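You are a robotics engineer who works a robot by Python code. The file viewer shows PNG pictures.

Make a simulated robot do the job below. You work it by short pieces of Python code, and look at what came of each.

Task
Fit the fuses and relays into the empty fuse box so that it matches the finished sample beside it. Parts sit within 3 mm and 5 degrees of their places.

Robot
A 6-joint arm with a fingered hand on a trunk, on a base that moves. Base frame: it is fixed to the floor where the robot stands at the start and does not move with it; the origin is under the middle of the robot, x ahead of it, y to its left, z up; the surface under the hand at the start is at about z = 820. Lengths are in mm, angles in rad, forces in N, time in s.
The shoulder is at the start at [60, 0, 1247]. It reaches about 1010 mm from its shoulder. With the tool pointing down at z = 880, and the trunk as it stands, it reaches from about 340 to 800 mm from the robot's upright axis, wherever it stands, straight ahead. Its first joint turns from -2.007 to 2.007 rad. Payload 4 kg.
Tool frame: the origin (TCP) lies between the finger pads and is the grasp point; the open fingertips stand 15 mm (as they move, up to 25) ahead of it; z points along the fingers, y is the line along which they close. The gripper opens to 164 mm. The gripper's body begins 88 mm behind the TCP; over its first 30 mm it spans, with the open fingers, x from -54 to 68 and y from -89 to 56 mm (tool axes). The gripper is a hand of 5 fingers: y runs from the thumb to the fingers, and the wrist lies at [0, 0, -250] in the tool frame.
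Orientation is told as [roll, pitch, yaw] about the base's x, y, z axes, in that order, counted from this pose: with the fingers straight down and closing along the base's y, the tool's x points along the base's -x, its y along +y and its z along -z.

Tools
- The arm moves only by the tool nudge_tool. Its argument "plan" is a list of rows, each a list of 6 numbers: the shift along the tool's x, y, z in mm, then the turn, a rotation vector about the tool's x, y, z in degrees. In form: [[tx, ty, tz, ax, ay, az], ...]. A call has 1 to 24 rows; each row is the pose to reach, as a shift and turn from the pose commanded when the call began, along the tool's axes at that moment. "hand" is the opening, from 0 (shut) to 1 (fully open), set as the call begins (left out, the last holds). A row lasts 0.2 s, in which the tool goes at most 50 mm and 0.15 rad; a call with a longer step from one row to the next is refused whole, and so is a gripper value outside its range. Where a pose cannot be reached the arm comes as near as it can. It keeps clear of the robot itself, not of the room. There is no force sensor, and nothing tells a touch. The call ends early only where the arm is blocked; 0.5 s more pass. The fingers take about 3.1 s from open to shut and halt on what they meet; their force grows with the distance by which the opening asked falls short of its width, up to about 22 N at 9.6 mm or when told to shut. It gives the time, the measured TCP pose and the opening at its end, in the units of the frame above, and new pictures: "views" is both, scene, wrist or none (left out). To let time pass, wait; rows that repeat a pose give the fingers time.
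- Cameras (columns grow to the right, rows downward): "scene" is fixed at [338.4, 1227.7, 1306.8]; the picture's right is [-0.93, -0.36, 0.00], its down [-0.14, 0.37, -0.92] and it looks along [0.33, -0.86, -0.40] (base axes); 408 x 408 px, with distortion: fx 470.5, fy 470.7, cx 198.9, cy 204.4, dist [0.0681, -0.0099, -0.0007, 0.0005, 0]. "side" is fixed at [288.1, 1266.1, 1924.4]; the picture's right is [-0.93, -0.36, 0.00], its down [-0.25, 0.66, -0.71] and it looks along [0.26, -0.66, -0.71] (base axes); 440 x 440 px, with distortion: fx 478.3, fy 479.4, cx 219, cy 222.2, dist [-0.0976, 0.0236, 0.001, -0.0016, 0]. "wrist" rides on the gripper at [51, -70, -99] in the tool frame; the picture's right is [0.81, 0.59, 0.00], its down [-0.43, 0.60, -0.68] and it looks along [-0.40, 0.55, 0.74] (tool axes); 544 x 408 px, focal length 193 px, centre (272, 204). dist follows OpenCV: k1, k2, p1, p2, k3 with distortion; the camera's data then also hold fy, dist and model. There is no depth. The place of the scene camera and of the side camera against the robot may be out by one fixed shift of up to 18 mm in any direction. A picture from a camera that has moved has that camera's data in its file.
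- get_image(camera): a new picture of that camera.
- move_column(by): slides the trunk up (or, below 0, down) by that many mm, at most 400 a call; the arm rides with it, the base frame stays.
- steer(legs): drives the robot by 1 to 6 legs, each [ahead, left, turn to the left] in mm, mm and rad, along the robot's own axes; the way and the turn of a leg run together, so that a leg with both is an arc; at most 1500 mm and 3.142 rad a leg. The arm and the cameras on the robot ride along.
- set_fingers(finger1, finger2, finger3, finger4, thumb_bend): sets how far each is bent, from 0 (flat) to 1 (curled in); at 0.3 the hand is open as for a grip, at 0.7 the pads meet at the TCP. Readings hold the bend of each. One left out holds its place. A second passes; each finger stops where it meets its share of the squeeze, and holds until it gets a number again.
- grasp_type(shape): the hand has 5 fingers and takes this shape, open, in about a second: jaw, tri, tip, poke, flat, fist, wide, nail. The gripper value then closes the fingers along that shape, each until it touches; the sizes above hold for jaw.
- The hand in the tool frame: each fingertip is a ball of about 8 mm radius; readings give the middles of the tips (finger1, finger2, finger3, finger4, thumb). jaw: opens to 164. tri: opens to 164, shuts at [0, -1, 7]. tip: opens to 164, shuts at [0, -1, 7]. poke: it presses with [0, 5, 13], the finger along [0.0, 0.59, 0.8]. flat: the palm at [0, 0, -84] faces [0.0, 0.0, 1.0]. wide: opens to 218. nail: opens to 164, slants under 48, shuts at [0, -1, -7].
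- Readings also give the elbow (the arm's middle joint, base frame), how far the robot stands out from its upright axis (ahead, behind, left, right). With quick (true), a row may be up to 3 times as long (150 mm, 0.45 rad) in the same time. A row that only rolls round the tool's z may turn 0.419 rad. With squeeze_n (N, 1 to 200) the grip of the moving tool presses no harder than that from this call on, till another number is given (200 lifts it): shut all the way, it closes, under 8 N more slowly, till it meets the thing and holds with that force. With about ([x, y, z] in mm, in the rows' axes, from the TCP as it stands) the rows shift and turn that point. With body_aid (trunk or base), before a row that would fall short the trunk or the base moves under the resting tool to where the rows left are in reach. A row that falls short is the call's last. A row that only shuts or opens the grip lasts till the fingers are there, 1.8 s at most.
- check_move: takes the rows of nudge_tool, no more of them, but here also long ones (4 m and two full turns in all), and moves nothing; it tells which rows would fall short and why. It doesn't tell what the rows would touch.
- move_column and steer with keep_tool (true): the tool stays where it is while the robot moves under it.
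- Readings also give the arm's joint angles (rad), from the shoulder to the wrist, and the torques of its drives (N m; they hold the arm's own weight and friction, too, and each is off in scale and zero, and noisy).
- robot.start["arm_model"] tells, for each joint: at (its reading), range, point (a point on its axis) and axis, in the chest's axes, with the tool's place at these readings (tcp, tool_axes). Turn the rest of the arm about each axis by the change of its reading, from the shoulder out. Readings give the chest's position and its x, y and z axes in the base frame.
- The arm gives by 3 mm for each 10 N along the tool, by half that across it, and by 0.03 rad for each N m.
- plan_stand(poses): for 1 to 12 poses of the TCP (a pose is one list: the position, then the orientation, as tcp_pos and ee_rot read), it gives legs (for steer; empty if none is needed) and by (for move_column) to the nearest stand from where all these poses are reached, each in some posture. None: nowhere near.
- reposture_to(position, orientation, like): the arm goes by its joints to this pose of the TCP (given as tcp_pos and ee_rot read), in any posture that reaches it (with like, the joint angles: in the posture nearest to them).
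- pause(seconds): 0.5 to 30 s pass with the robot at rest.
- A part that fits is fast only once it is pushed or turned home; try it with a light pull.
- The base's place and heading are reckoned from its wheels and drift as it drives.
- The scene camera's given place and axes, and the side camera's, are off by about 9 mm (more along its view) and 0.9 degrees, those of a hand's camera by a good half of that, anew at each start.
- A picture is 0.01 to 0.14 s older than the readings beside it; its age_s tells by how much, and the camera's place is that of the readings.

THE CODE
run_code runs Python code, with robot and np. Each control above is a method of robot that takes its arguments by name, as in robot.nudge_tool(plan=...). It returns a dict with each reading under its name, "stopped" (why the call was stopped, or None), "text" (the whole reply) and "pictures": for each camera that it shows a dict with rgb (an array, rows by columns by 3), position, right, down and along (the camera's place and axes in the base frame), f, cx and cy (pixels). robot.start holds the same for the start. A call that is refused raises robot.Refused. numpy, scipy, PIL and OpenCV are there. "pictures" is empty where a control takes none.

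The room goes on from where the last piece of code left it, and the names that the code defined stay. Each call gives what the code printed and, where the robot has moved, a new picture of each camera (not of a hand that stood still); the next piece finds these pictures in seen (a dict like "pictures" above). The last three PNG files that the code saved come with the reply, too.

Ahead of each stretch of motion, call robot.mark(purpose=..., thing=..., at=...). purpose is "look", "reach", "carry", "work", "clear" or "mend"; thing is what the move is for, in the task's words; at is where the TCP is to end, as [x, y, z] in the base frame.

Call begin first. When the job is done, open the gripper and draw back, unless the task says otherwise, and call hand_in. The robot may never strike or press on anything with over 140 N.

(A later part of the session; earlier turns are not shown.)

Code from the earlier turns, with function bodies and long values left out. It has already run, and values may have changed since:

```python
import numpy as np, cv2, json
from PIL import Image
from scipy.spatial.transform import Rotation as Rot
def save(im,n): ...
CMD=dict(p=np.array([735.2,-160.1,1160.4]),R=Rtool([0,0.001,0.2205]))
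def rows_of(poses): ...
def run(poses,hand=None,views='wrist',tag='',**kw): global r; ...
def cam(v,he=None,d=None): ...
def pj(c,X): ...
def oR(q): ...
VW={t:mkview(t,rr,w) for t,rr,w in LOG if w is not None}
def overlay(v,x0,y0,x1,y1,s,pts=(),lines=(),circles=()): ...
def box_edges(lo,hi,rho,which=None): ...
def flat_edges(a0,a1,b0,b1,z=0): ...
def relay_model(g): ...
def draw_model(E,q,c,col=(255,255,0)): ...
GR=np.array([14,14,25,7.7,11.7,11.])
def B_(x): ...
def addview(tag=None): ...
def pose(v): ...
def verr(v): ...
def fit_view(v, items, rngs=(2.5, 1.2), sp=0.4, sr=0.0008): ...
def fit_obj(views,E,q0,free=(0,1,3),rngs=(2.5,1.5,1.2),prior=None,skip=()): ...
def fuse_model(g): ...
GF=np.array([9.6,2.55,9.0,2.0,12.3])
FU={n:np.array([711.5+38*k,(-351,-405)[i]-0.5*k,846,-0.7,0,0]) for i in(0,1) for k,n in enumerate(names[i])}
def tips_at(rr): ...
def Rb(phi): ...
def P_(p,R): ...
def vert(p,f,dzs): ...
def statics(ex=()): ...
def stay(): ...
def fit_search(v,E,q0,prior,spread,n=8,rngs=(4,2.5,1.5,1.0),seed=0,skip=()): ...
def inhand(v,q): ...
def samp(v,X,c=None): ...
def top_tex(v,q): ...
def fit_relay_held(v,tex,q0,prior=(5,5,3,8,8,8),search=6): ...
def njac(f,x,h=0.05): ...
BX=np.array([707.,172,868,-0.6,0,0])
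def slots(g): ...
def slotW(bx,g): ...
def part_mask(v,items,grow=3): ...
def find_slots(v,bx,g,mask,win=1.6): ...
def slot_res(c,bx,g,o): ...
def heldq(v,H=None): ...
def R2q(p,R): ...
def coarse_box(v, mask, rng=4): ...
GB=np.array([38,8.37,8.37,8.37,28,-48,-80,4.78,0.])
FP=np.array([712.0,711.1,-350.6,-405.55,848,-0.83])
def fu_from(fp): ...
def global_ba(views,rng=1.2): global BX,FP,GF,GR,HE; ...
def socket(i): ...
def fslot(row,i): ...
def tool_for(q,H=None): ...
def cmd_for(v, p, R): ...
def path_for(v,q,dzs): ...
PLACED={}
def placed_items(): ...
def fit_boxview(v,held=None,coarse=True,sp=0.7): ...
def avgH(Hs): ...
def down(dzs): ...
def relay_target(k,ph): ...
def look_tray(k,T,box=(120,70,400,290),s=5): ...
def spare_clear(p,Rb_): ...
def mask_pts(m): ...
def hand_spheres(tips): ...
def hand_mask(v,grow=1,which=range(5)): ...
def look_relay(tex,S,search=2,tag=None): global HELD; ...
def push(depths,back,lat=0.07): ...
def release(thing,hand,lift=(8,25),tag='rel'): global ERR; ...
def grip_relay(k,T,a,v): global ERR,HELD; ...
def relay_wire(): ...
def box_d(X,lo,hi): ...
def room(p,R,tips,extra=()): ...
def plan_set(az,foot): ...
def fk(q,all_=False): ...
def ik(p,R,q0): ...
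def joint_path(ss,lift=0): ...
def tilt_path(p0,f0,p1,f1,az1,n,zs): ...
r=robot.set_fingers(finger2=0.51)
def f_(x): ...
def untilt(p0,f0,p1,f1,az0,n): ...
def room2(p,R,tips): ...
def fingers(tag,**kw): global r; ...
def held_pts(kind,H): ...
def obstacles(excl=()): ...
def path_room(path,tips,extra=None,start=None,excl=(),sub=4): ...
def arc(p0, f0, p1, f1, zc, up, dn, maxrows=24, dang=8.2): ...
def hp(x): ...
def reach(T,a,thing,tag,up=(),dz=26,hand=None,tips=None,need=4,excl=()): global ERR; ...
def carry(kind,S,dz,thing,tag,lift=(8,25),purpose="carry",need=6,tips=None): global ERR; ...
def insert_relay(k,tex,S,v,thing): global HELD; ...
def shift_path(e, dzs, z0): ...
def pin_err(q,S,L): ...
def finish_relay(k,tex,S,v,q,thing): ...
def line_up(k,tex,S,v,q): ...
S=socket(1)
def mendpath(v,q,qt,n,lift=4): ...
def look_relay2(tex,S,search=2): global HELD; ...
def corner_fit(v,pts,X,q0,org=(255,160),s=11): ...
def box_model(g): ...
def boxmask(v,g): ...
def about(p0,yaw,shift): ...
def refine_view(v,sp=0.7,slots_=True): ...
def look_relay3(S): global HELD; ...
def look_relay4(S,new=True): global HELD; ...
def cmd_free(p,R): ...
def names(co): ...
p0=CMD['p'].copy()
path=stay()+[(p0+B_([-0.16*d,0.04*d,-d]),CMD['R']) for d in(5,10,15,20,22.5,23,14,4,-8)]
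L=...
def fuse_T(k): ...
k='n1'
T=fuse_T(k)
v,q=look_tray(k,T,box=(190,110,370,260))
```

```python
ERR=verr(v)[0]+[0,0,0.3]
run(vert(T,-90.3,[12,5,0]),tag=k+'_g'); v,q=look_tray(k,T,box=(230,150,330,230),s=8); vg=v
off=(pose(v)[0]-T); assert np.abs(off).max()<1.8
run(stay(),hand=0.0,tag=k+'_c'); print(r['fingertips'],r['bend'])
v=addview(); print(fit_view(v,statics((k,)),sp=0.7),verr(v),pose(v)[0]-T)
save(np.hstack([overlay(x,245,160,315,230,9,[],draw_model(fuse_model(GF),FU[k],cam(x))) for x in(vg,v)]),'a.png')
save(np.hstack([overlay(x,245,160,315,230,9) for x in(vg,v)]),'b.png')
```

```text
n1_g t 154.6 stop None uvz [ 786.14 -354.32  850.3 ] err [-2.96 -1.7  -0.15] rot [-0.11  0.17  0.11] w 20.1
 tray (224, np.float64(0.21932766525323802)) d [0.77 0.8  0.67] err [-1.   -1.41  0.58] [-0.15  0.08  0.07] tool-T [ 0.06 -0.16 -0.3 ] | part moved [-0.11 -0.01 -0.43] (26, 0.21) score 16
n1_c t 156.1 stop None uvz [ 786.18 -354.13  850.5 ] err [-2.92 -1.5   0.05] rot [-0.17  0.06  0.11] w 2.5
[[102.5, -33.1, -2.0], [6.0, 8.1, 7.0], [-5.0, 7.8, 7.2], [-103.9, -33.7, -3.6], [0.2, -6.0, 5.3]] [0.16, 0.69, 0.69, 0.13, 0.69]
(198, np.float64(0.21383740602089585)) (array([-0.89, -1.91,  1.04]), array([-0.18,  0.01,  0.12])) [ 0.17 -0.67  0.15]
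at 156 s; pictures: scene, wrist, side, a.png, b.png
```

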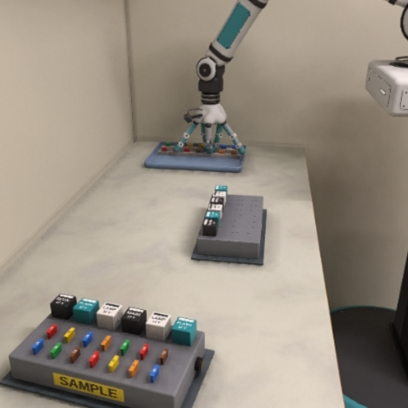

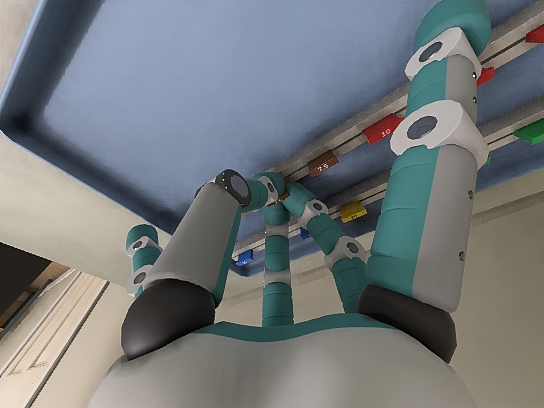

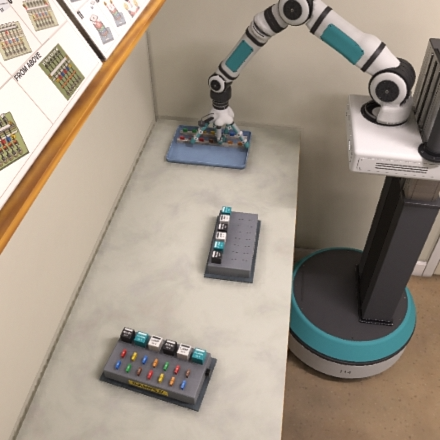

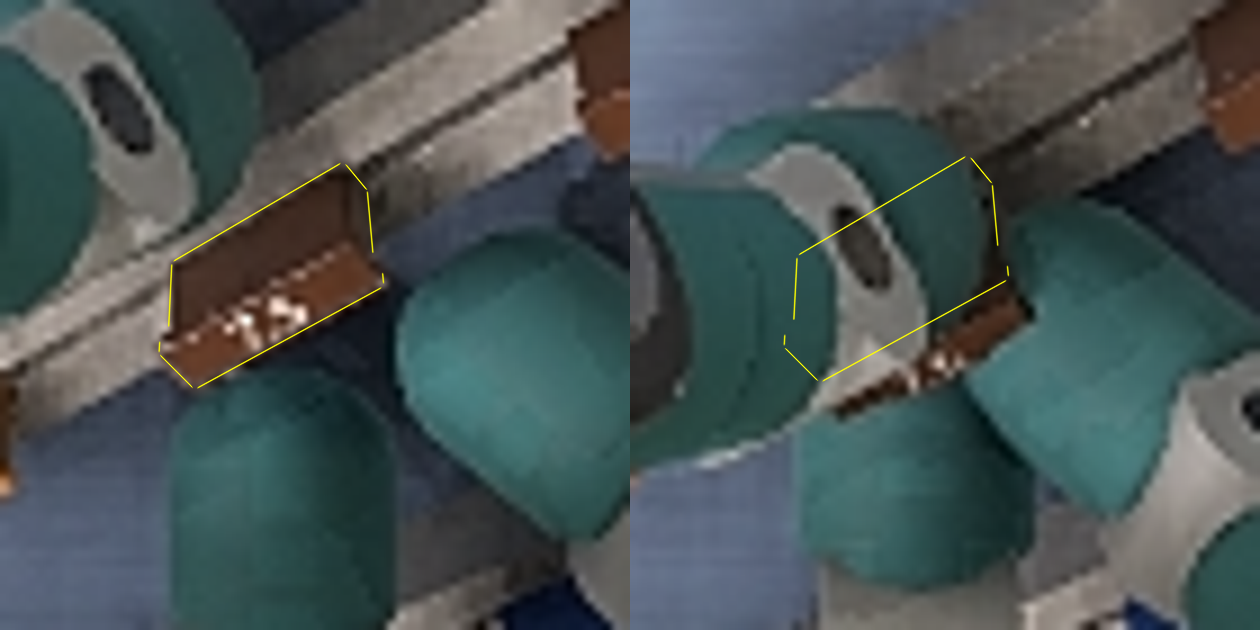

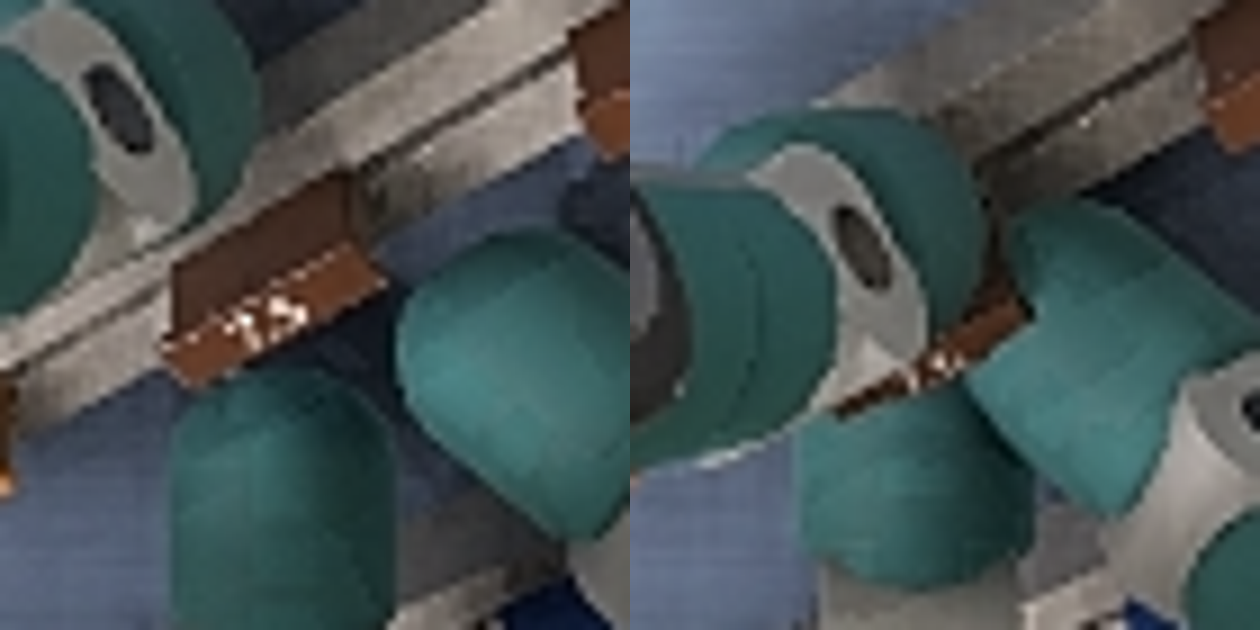

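```python
robot.mark(purpose="carry",thing="brown fuse",at=[float(x) for x in B_(fslot(0,7)[:3]+[0,0,4])])
p0=CMD['p'].copy(); q_n1=FU.pop('n1')
run([(p0+B_(d),CMD['R']) for d in([0,2.2,0],[0,2.8,0.5],[0,2.6,4],[0,2.5,12],[0,2.5,22])],tag=k+'_l'); print(r['fingertips'],r['bend'])
v=addview(); print(fit_view(v,statics(),sp=0.7),verr(v),pose(v)[0]-T)
def blade_model(L=6.5,w=2.6,t=0.32):
    return [e for s_ in(-1,1) for e in box_edges([s_*4.78-w,-t,-GF[4]-L],[s_*4.78+w,t,-GF[4]],0.05)]
HF0=(np.array([0,1.0,2.0]),Rb(-90).T@np.eye(3))
qh=heldq(v,HF0)
save(np.hstack([overlay(v,245,155,315,225,9),overlay(v,245,155,315,225,9,[],draw_model(fuse_model(GF)+blade_model(),qh,cam(v)))]),'a.png')
sc=robot.get_image(camera='scene')['pictures']['scene']
save(np.array(Image.fromarray(sc['rgb'][110:170,180:240]).resize((840,840),Image.BICUBIC)),'b.png')
```

```text
n1_l t 157.5 stop None uvz [ 788.01 -351.46  872.7 ] err [-1.09 -1.33  0.25] rot [-0.11  0.06  0.11] w 2.5
[[94.2, -30.9, 3.8], [6.0, 8.1, 7.0], [-6.3, 6.8, 7.0], [-90.3, -28.6, 4.8], [0.2, -6.0, 5.3]] [0.22, 0.69, 0.69, 0.27, 0.69]
(117, np.float64(0.23664806411424405)) (array([-0.71, -2.08,  1.01]), array([-0.18,  0.04,  0.08])) [ 0.35  1.67 22.12]
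at 158 s; pictures: scene, wrist, side, a.png, b.png
```

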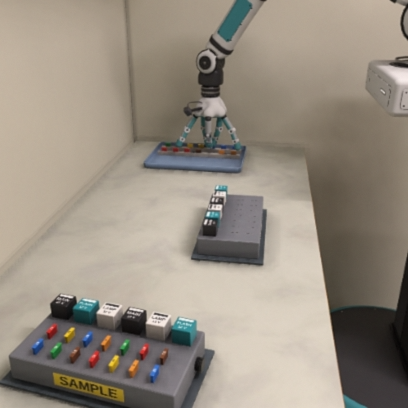

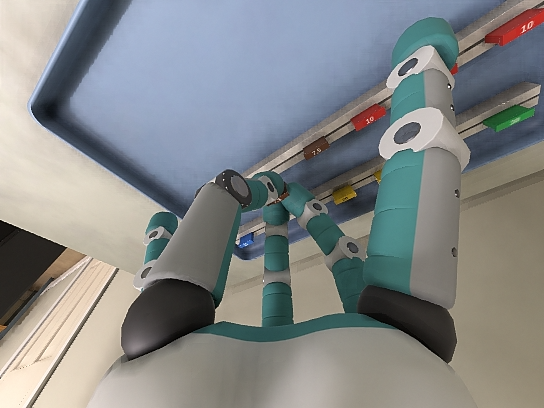

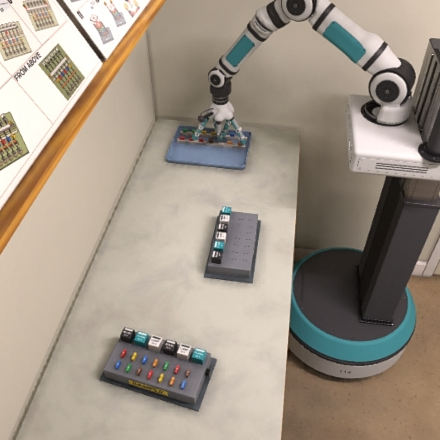

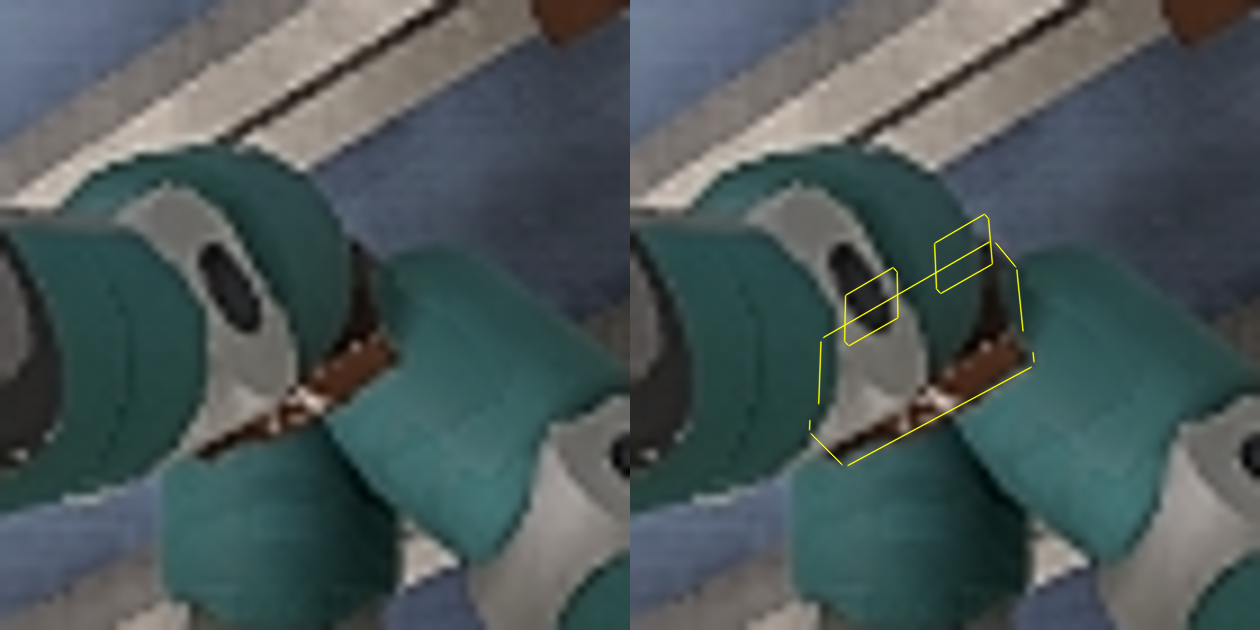

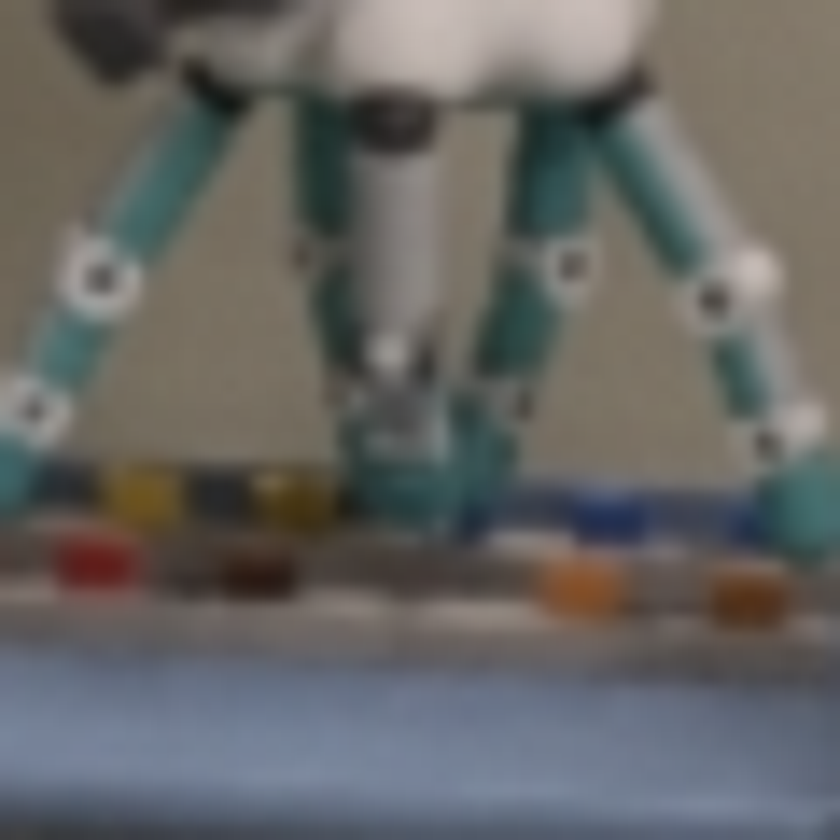

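```python
TIPS_F=np.array([[89,-29,5],[6,8,7],[-6,8,7],[-89,-29,5],[0,-6,5.5]],float)
HELD=(np.array([-0.3,1.0,2.3]),Rb(-90.3).T@oR(q_n1)); S=fslot(0,7)
carry('F',S,12,"brown fuse",k+'_t',lift=(6,),tips=TIPS_F,need=5); print(r['fingertips'],r['bend'])
v=addview(); fit_boxview(v,('F+',heldq(v))); refine_view(v); qh=heldq(v); print(qh-S)
sl_=[(x,(255,0,0)) for x in pj(cam(v),slotW(BX,GB))]
save(np.hstack([overlay(v,262,165,302,215,15),overlay(v,262,165,302,215,15,sl_,draw_model(fuse_model(GF)+blade_model(),qh,cam(v)))]),'a.png')
save(overlay(v,170,100,390,280,4,sl_),'b.png')
```

```text
path 15 rows, top 6 0 0 {'box': (5.5, 'row', 14.0, 'finger', 6)}
n1_t t 161.5 stop None uvz [656.99  88.31 891.5 ] err [-1.63 -2.36  0.57] rot [-0.17  0.17  0.06] w 2.9
[[94.2, -30.9, 3.8], [6.0, 6.9, 6.1], [-5.0, 7.4, 6.9], [-89.4, -28.9, 4.9], [-0.5, -7.0, 5.0]] [0.22, 0.7, 0.7, 0.28, 0.69]
 box: n 11 rms 0.09 d [-0.28  0.52  0.22] sig [0.11 0.05 0.17] err [-1.29 -1.88  0.65] [-0.23  0.13  0.08]
 refined d [-0.5   0.49 -0.47] sig [0.11 0.06 0.17] 239 err [-1.51 -1.91 -0.05] [-0.27  0.07  0.01]
[-0.81 -0.52 11.16  0.01 -0.27  0.07]
at 162 s; pictures: scene, wrist, side, a.png, b.png
```

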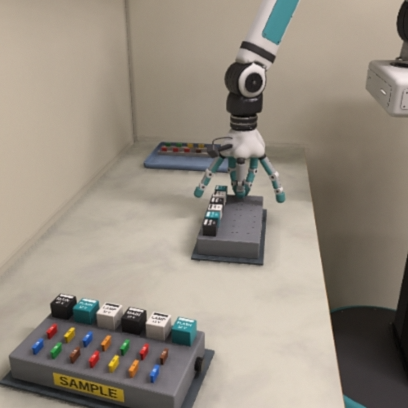

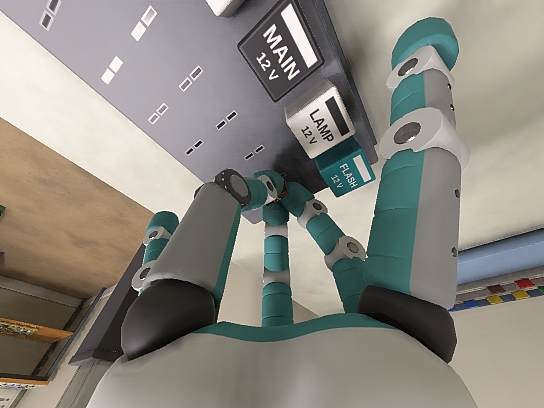

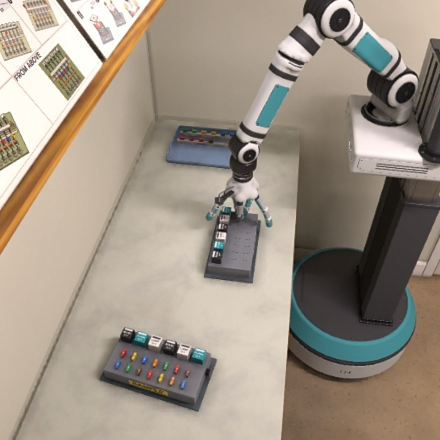

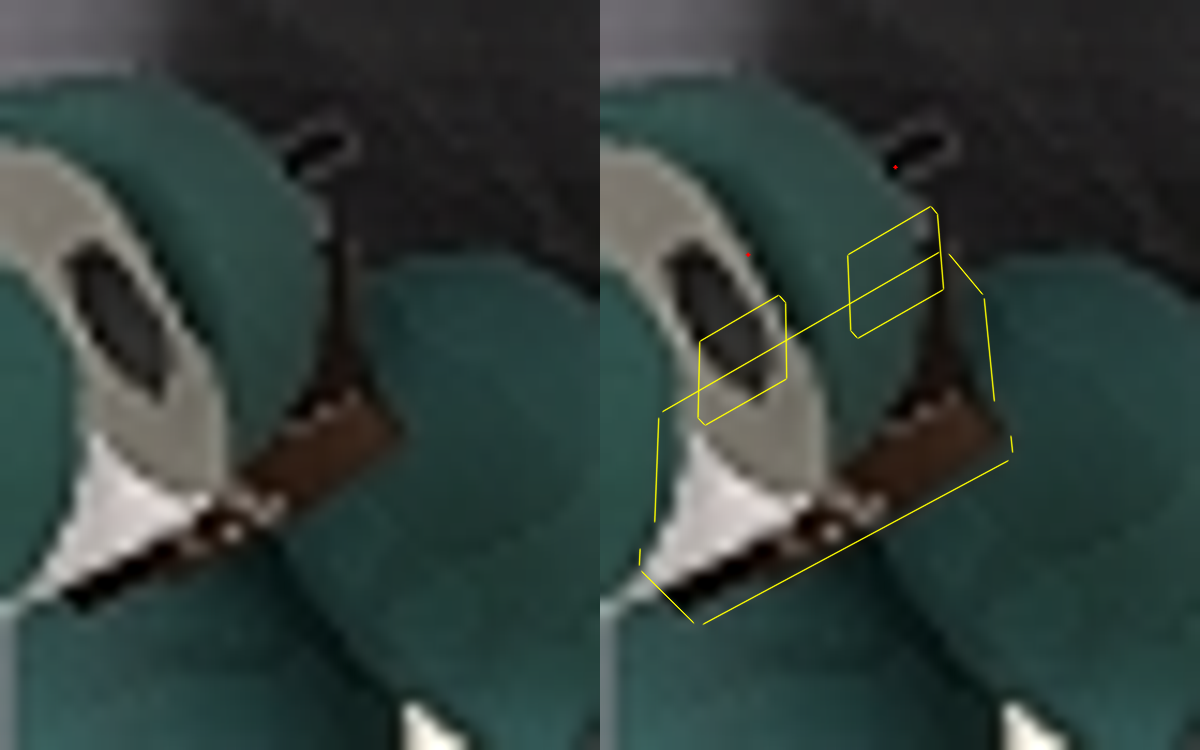

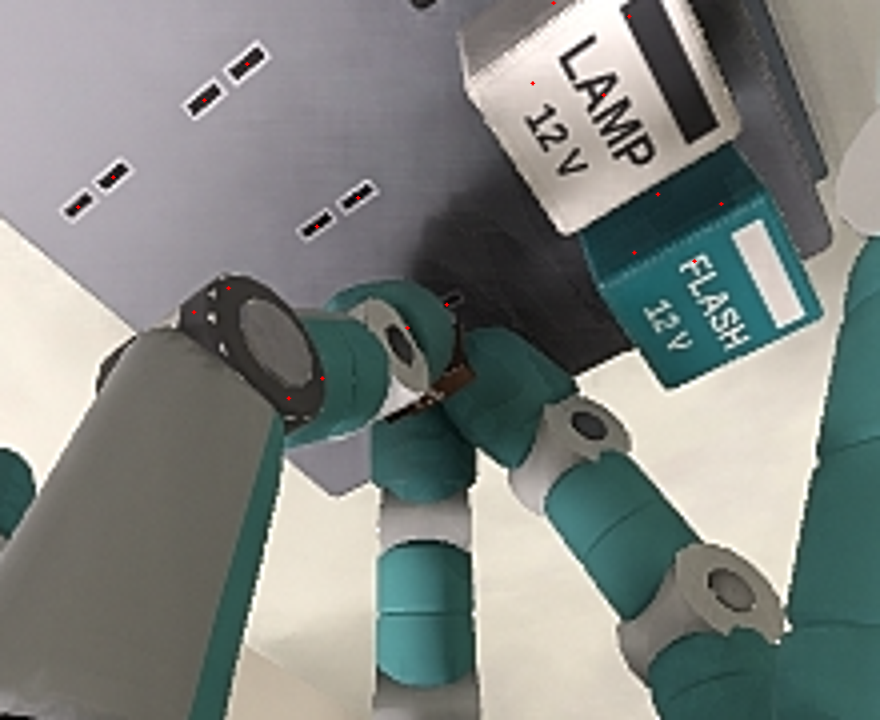

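```python
def avg_img(v,n=8):
    I=[v['rgb'].astype(np.float32)]+[robot.get_image(camera='wrist')['pictures']['wrist']['rgb'].astype(np.float32) for _ in range(n)]
    I=np.array(I); m=np.median(I[1:],0); print(' avg: dev',[round(float(np.abs(x-m)[160:215,255:305].mean()),1) for x in I])
    return I[1:].mean(0)
def enh(I,box,s,gain=2.2,gam=0.8):
    x0,y0,x1,y1=box; J=np.clip((I[y0:y1,x0:x1]*gain/255),0,1)**gam*255
    return np.clip(cv2.resize(J.astype(np.float32),None,fx=s,fy=s,interpolation=cv2.INTER_CUBIC),0,255).astype(np.uint8)
def fuse_wire(L=6.5):
    g=GF; W=[]
    def bx(lo,hi):
        for e in box_edges(lo,hi,0): W.append((e[0],e[1]))
    bx([-g[0],-g[1],-2],[g[0],g[1],0]); bx([-g[2],-g[3],-g[4]],[g[2],g[3],-2]); bx([2.18,-.3,-g[4]-L],[7.38,.3,-g[4]])
    return W
def wire(im,box,s,c,q,col=(255,255,0),W=None):
    im=im.copy(); f=lambda u:tuple(int(round(a*16)) for a in (u-box[:2]+.5)*s-.5)
    for a_,b_ in (W or fuse_wire()):
        u=pj(c,np.array([a_,b_])@oR(q).T+q[:3]); cv2.line(im,f(u[0]),f(u[1]),col,1,cv2.LINE_AA,4)
    return im
I=avg_img(v); box=np.array([264,168,296,210])
im=enh(I,box,20); im0=enh(VW['n1_l']['img'],box,20,1.5)
save(np.hstack([im,wire(im,box,20,cam(v),qh)]),'a.png')
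vg=VW['n1_g']; img=enh(vg['img'],box,20,1.5)
save(np.hstack([im0,wire(img,box,20,cam(vg),q_n1)]),'b.png')
```

```text
avg: dev [6.1, 1.5, 3.6, 1.4, 3.0, 0.4, 2.3, 0.4, 1.8]
at 162 s; pictures: a.png, b.png
```

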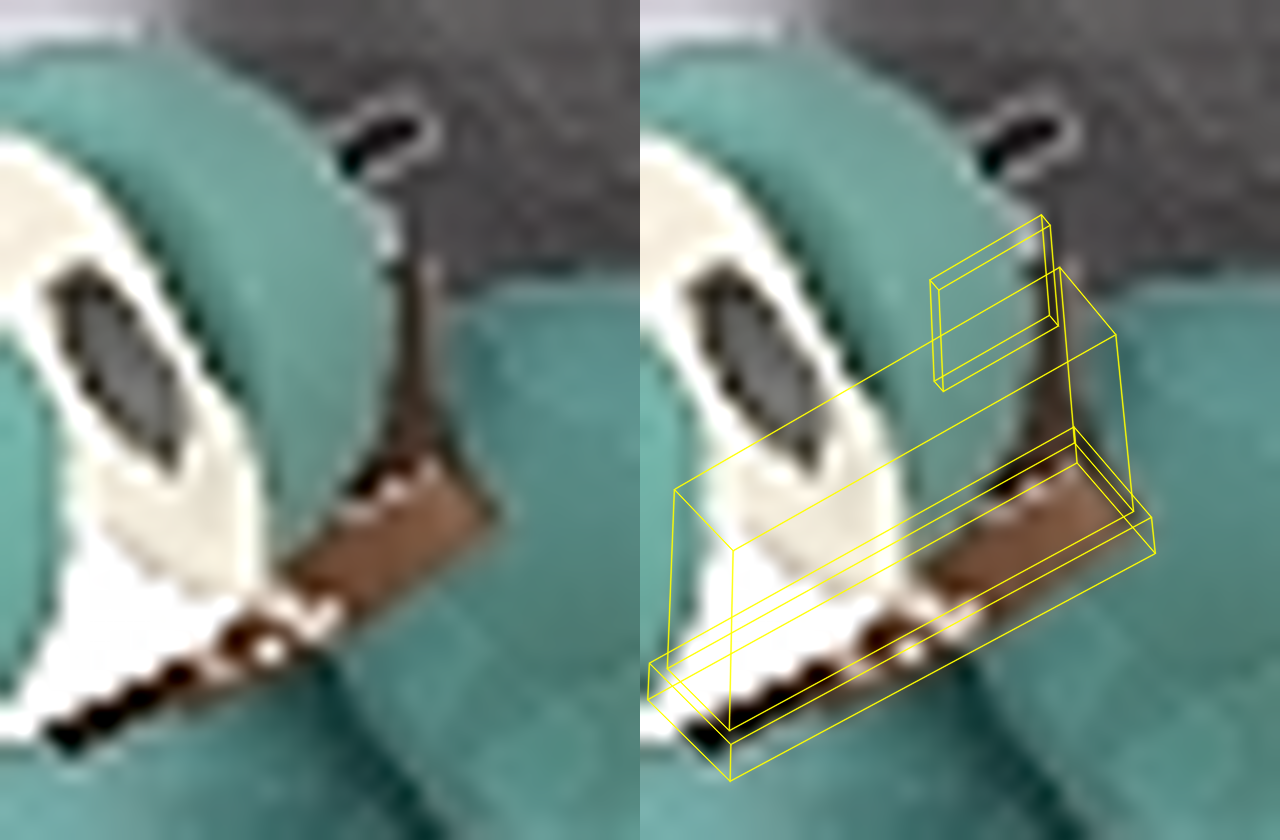

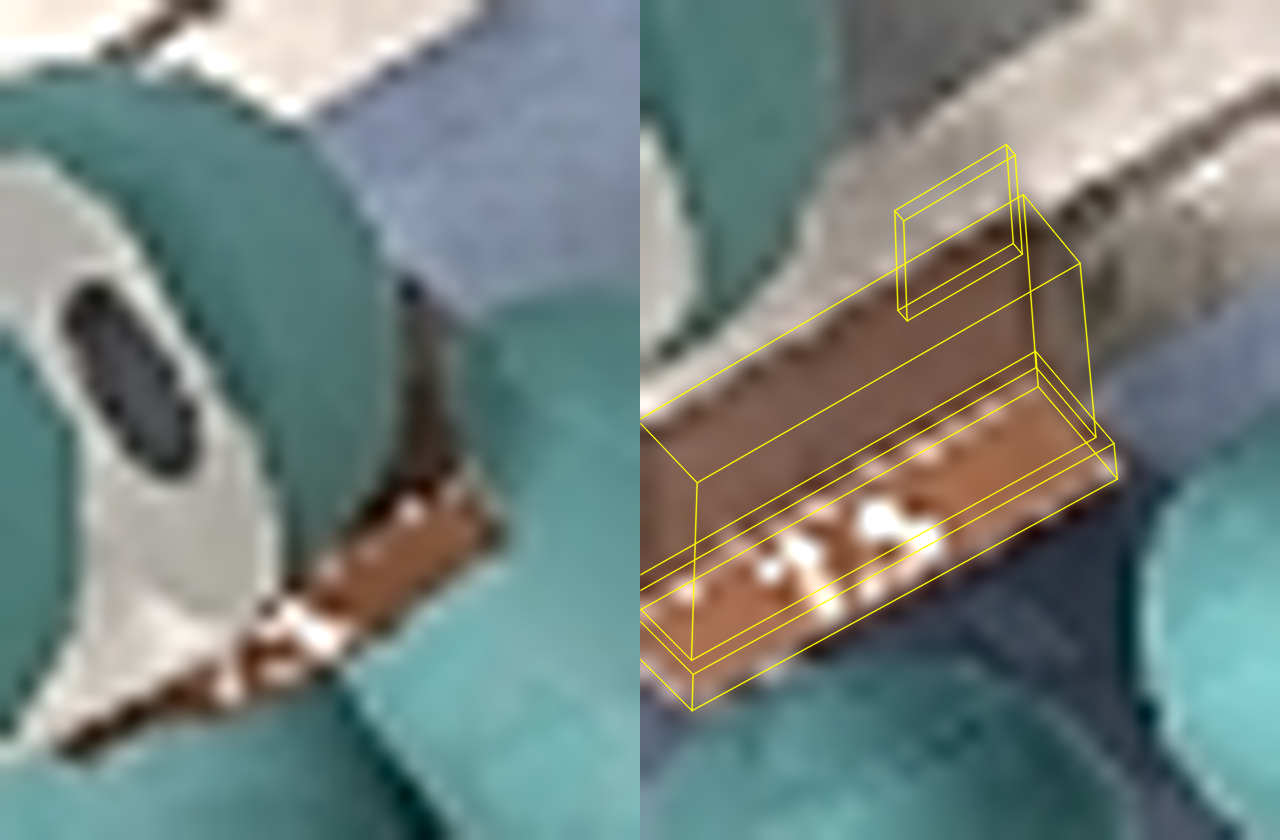

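```python
HELD=(np.array([0.1,0.5,1.5]),Rot.from_euler('x',3,degrees=True).as_matrix()@HELD[1])
qh=heldq(v); LB=GF[4]+6.5; print(qh-S,pin_err(qh,S,LB),(HELD[0]+HELD[1]@[0,0,-LB]))
e=pin_err(qh,S,LB)
run(shift_path(e,[9,7.4],qh[2]-S[2]),tag=k+'_p'); print(r['fingertips'],r['joint torques'][1])
def look_fuse(S,n=4,box=np.array([264,166,296,208])):
    v=addview(); fit_boxview(v,('F+',heldq(v))); qh=heldq(v)
    print(' by HELD',qh-S,'blades',pin_err(qh,S,LB),'tq',r['joint torques'][1],'tips',[r['fingertips'][i] for i in(1,2,4)])
    I=np.mean([v['img']]+[robot.get_image(camera='wrist')['pictures']['wrist']['rgb'] for _ in range(n)],0); v['avg']=I
    gain=150/np.percentile(I[box[1]:box[3],box[0]+12:box[2]].max(2),80)
    im=enh(I,box,20,gain); im2=wire(im,box,20,cam(v),qh)
    im2=wire(im2,box,20,cam(v),S,(255,0,0),[(np.array(e[0]),np.array(e[1])) for e in flat_edges(4.78-3,4.78+3,-.75,.75,-GF[4])])
    save(np.hstack([im,im2]),'a.png'); return v,qh
v,qh=look_fuse(S)
```

```text
[-0.41 -0.02 11.96  0.01  2.73  0.07] [-0.43  0.88] [ 0.1  -0.49 20.41]
n1_p t 162.2 stop None uvz [658.39  88.61 885.6 ] err [-0.65 -1.18 -0.77] rot [-0.17  0.17  0.06] w 2.1
[[94.2, -30.9, 3.8], [6.1, 6.2, 6.2], [-5.5, 5.8, 5.5], [-89.4, -28.9, 4.9], [-0.7, -7.8, 5.9]] -19.31
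 box: n 10 rms 0.16 d [-0.42 -0.01  0.79] sig [0.12 0.05 0.17] err [-1.   -1.39  0.73] [-0.16  0.12  0.06]
 by HELD [ 0.53 -0.38  8.17  0.05  2.84  0.12] blades [0.5  0.56] tq -19.31 tips [[6.1, 6.2, 6.2], [-5.5, 5.8, 5.5], [-0.7, -7.8, 5.9]]
at 162 s; pictures: scene, wrist, side, a.png
```

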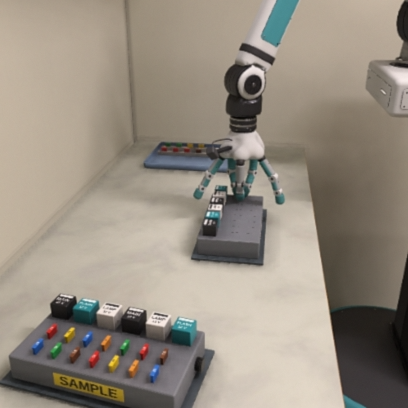

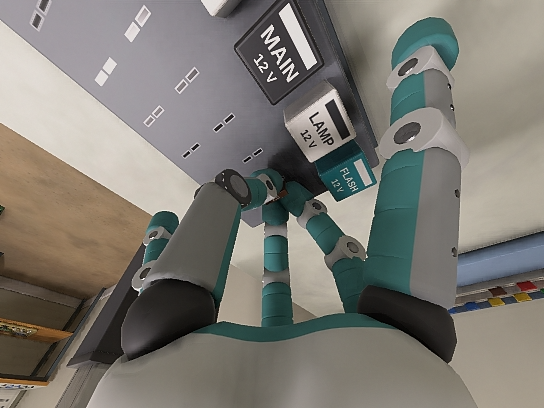

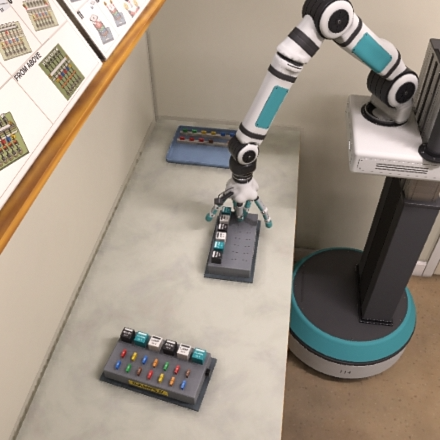

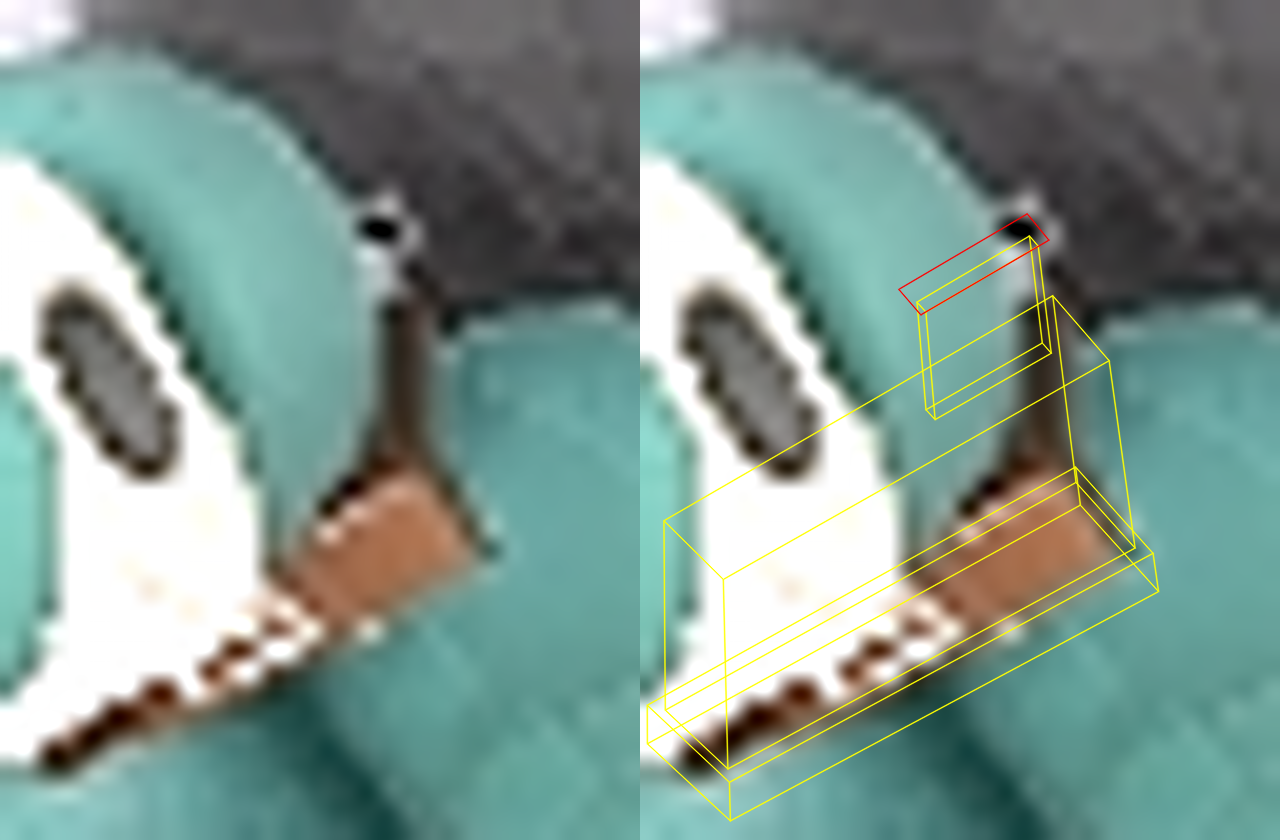

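```python
robot.mark(purpose="work",thing="brown fuse",at=[float(x) for x in B_(S[:3]+[0,0,2])])
HELD=(np.array([0.0,-1.2,1.5]),Rb(-90.3).T@oR(q_n1))
run(shift_path(np.array([0.2,0.0]),[6.8,5.2,3.5,2.3],8.17),tag=k+'_i1'); v,qh=look_fuse(S)
```

```text
n1_i1 t 163.3 stop None uvz [658.19  88.66 882.7 ] err [-0.65 -1.13  2.2 ] rot [-0.17  0.06  0.06] w 2.6
 box: n 10 rms 0.27 d [-0.2  -0.47  0.03] sig [0.12 0.06 0.17] err [-0.79 -1.8   2.85] [-0.17  0.04  0.07]
 by HELD [ 0.45  0.91  4.42  0.07 -0.17  0.04] blades [0.44 0.86] tq -16.57 tips [[6.1, 6.2, 6.2], [-5.3, 6.0, 5.9], [-0.7, -7.8, 5.9]]
at 163 s; pictures: scene, wrist, side, a.png
```

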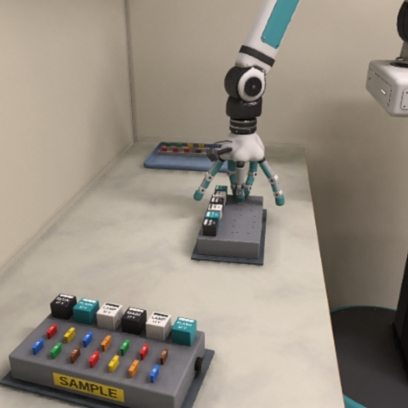

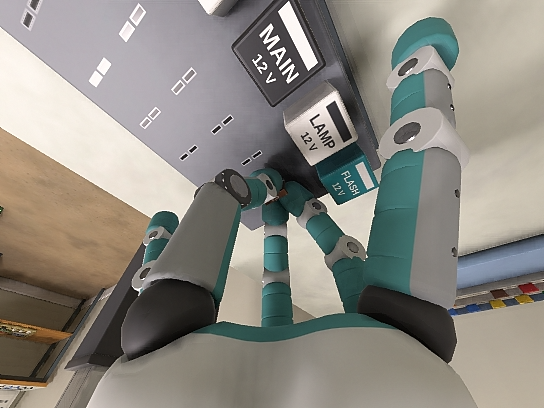

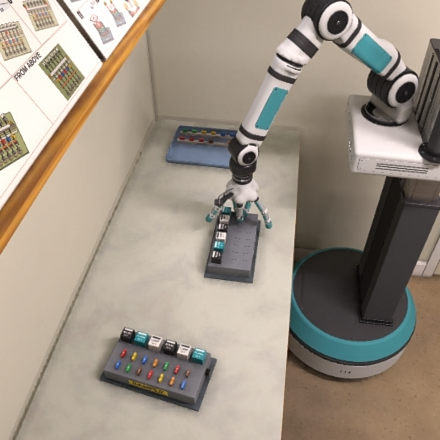

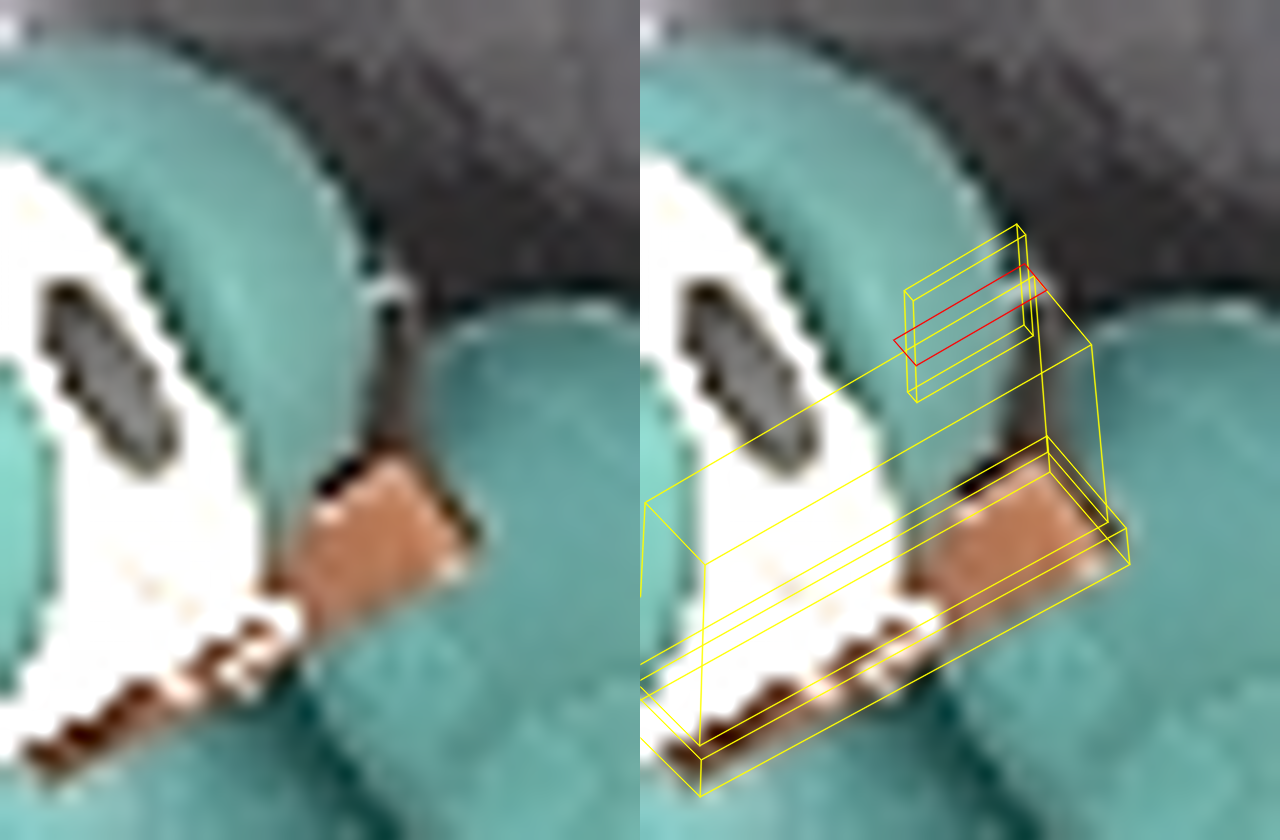

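```python
p0=CMD['p'].copy()
path=[(p0+B_([-0.3*min(1,d/3)-0.1*d*(1 if i<5 else 0.5),-1.4*min(1,d/3)*(1 if i<5 else 1)-0.05*d,-d]),CMD['R']) for i,d in enumerate((2,4.5,7,9,9.5,6,3))]
run(path,tag=k+'_i2'); v,qh=look_fuse(S)
```

```text
n1_i2 t 164.9 stop None uvz [658.62  87.84 882.3 ] err [ 0.23 -0.4   4.8 ] rot [0.   0.06 0.06] w 3.1
 box: n 9 rms 0.39 d [-0.88 -0.07 -0.08] sig [0.12 0.06 0.17] err [-0.5  -0.55  3.95] [-0.01  0.05  0.07]
 by HELD [ 0.28  0.62  2.52  0.07 -0.01  0.05] blades [0.26 0.61] tq -16.56 tips [[6.1, 6.2, 6.2], [-5.3, 6.0, 5.9], [-0.7, -7.8, 5.9]]
at 165 s; pictures: scene, wrist, side, a.png
```

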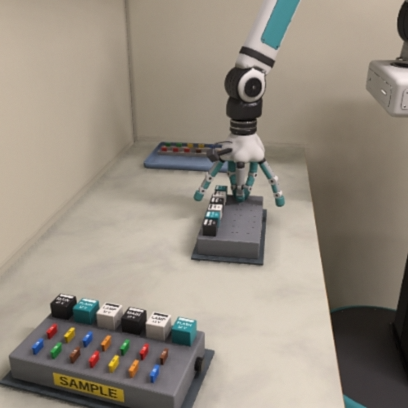

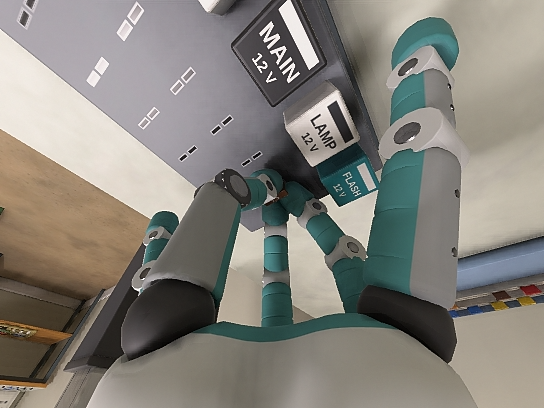

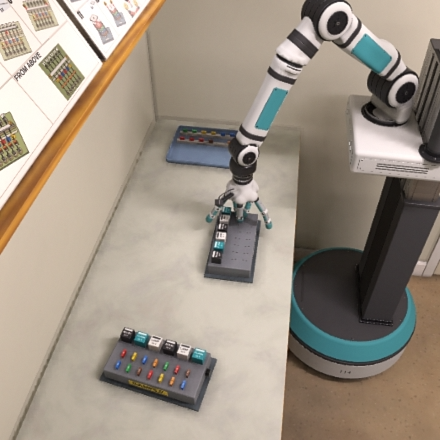

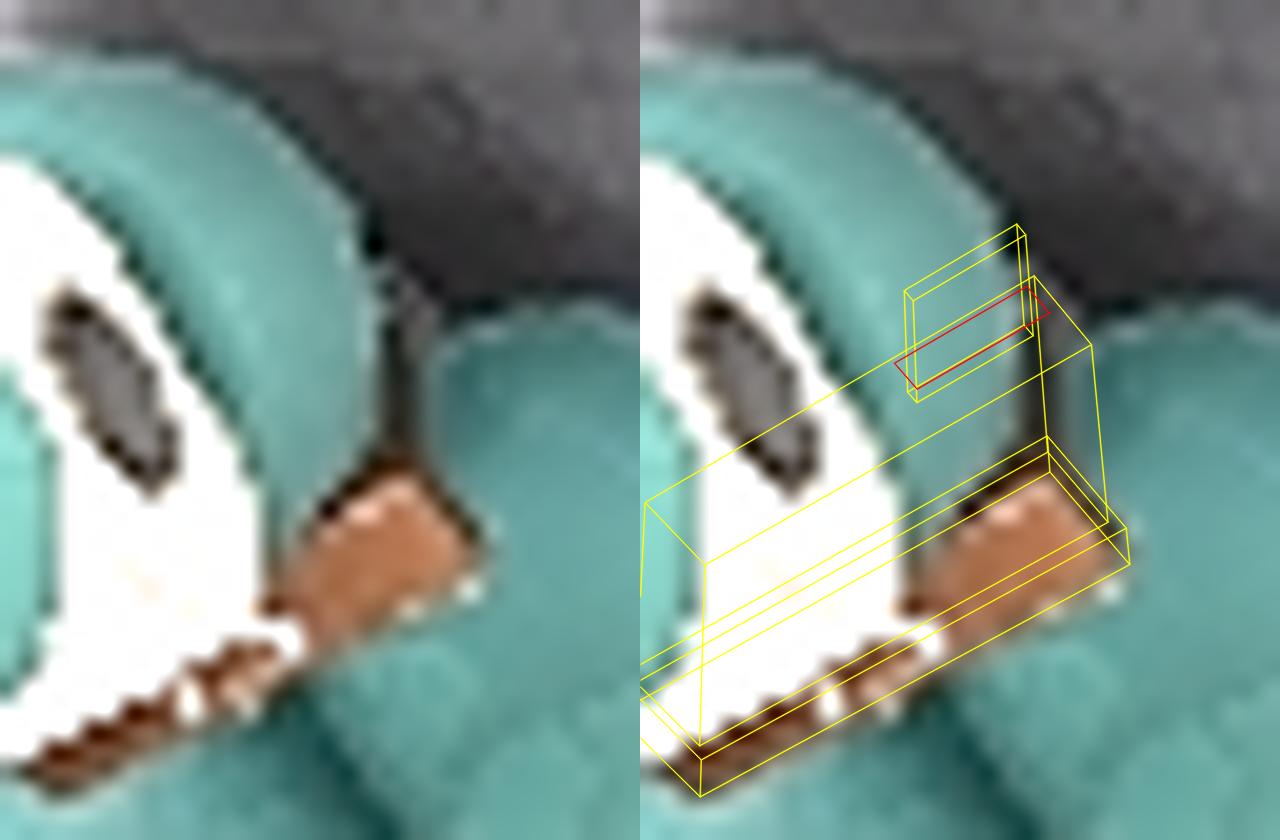

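```python
robot.mark(purpose="clear",thing="brown fuse",at=[float(x) for x in B_(S[:3]+[0,0,24])])
ERR=np.array([-0.9,-1.4,0.7]); Tp=S[:3]+[0,-0.8,0]
p0=CMD['p'].copy()
run([(p0+B_([0,0,3.2]),CMD['R']),(p0+B_([0,0,3.4]),CMD['R']),(p0+B_([0.3,0.3,4]),CMD['R']),P_(Tp+[0,0,12],CMD['R']),P_(Tp+[0,0,24],CMD['R'])],hand=0.11,tag=k+'_r')
v=addview(); fit_boxview(v,('F+',S+[0,0,3,0,0,0])); print(r['fingertips'],r['bend'])
v['mask']=hand_mask(v,0)
b=fit_search(v,fuse_model(GF),S+[0,0,3,0,0,0],(.5,1.5,2,1,6,4),np.array([.2,.5,1,.3,2,1]),n=10,rngs=(2,1.2,1)); print(b[0]-S,b[1:])
box=np.array([255,150,300,200]); I=np.mean([v['img']]+[robot.get_image(camera='wrist')['pictures']['wrist']['rgb'] for _ in range(3)],0)
im=enh(I,box,14,1.8); save(np.hstack([im,wire(wire(im,box,14,cam(v),S,(255,0,0)),box,14,cam(v),b[0])]),'a.png')
```

```text
n1_r t 166.4 stop None uvz [658.48  87.67 900.8 ] err [-0.03 -1.2   0.07] rot [-0.17  0.17  0.06] w 18.5
 box: n 11 rms 0.38 d [-0.99 -0.75  0.36] sig [0.12 0.07 0.19] err [-1.3  -2.29  0.45] [-0.21  0.17  0.1 ]
[[109.7, -36.1, -8.0], [9.1, 14.1, 7.5], [-10.5, 12.4, 6.5], [-108.4, -35.4, -7.0], [0.5, -17.8, 6.2]] [0.03, 0.66, 0.66, 0.1, 0.65]
[ 0.02 -0.39  3.29  0.05 -0.37  0.41] (np.float64(13.532491753492705), 25, array([0.4 , 0.79, 1.25, 0.91, 1.65, 2.08]))
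at 166 s; pictures: scene, wrist, side, a.png
```

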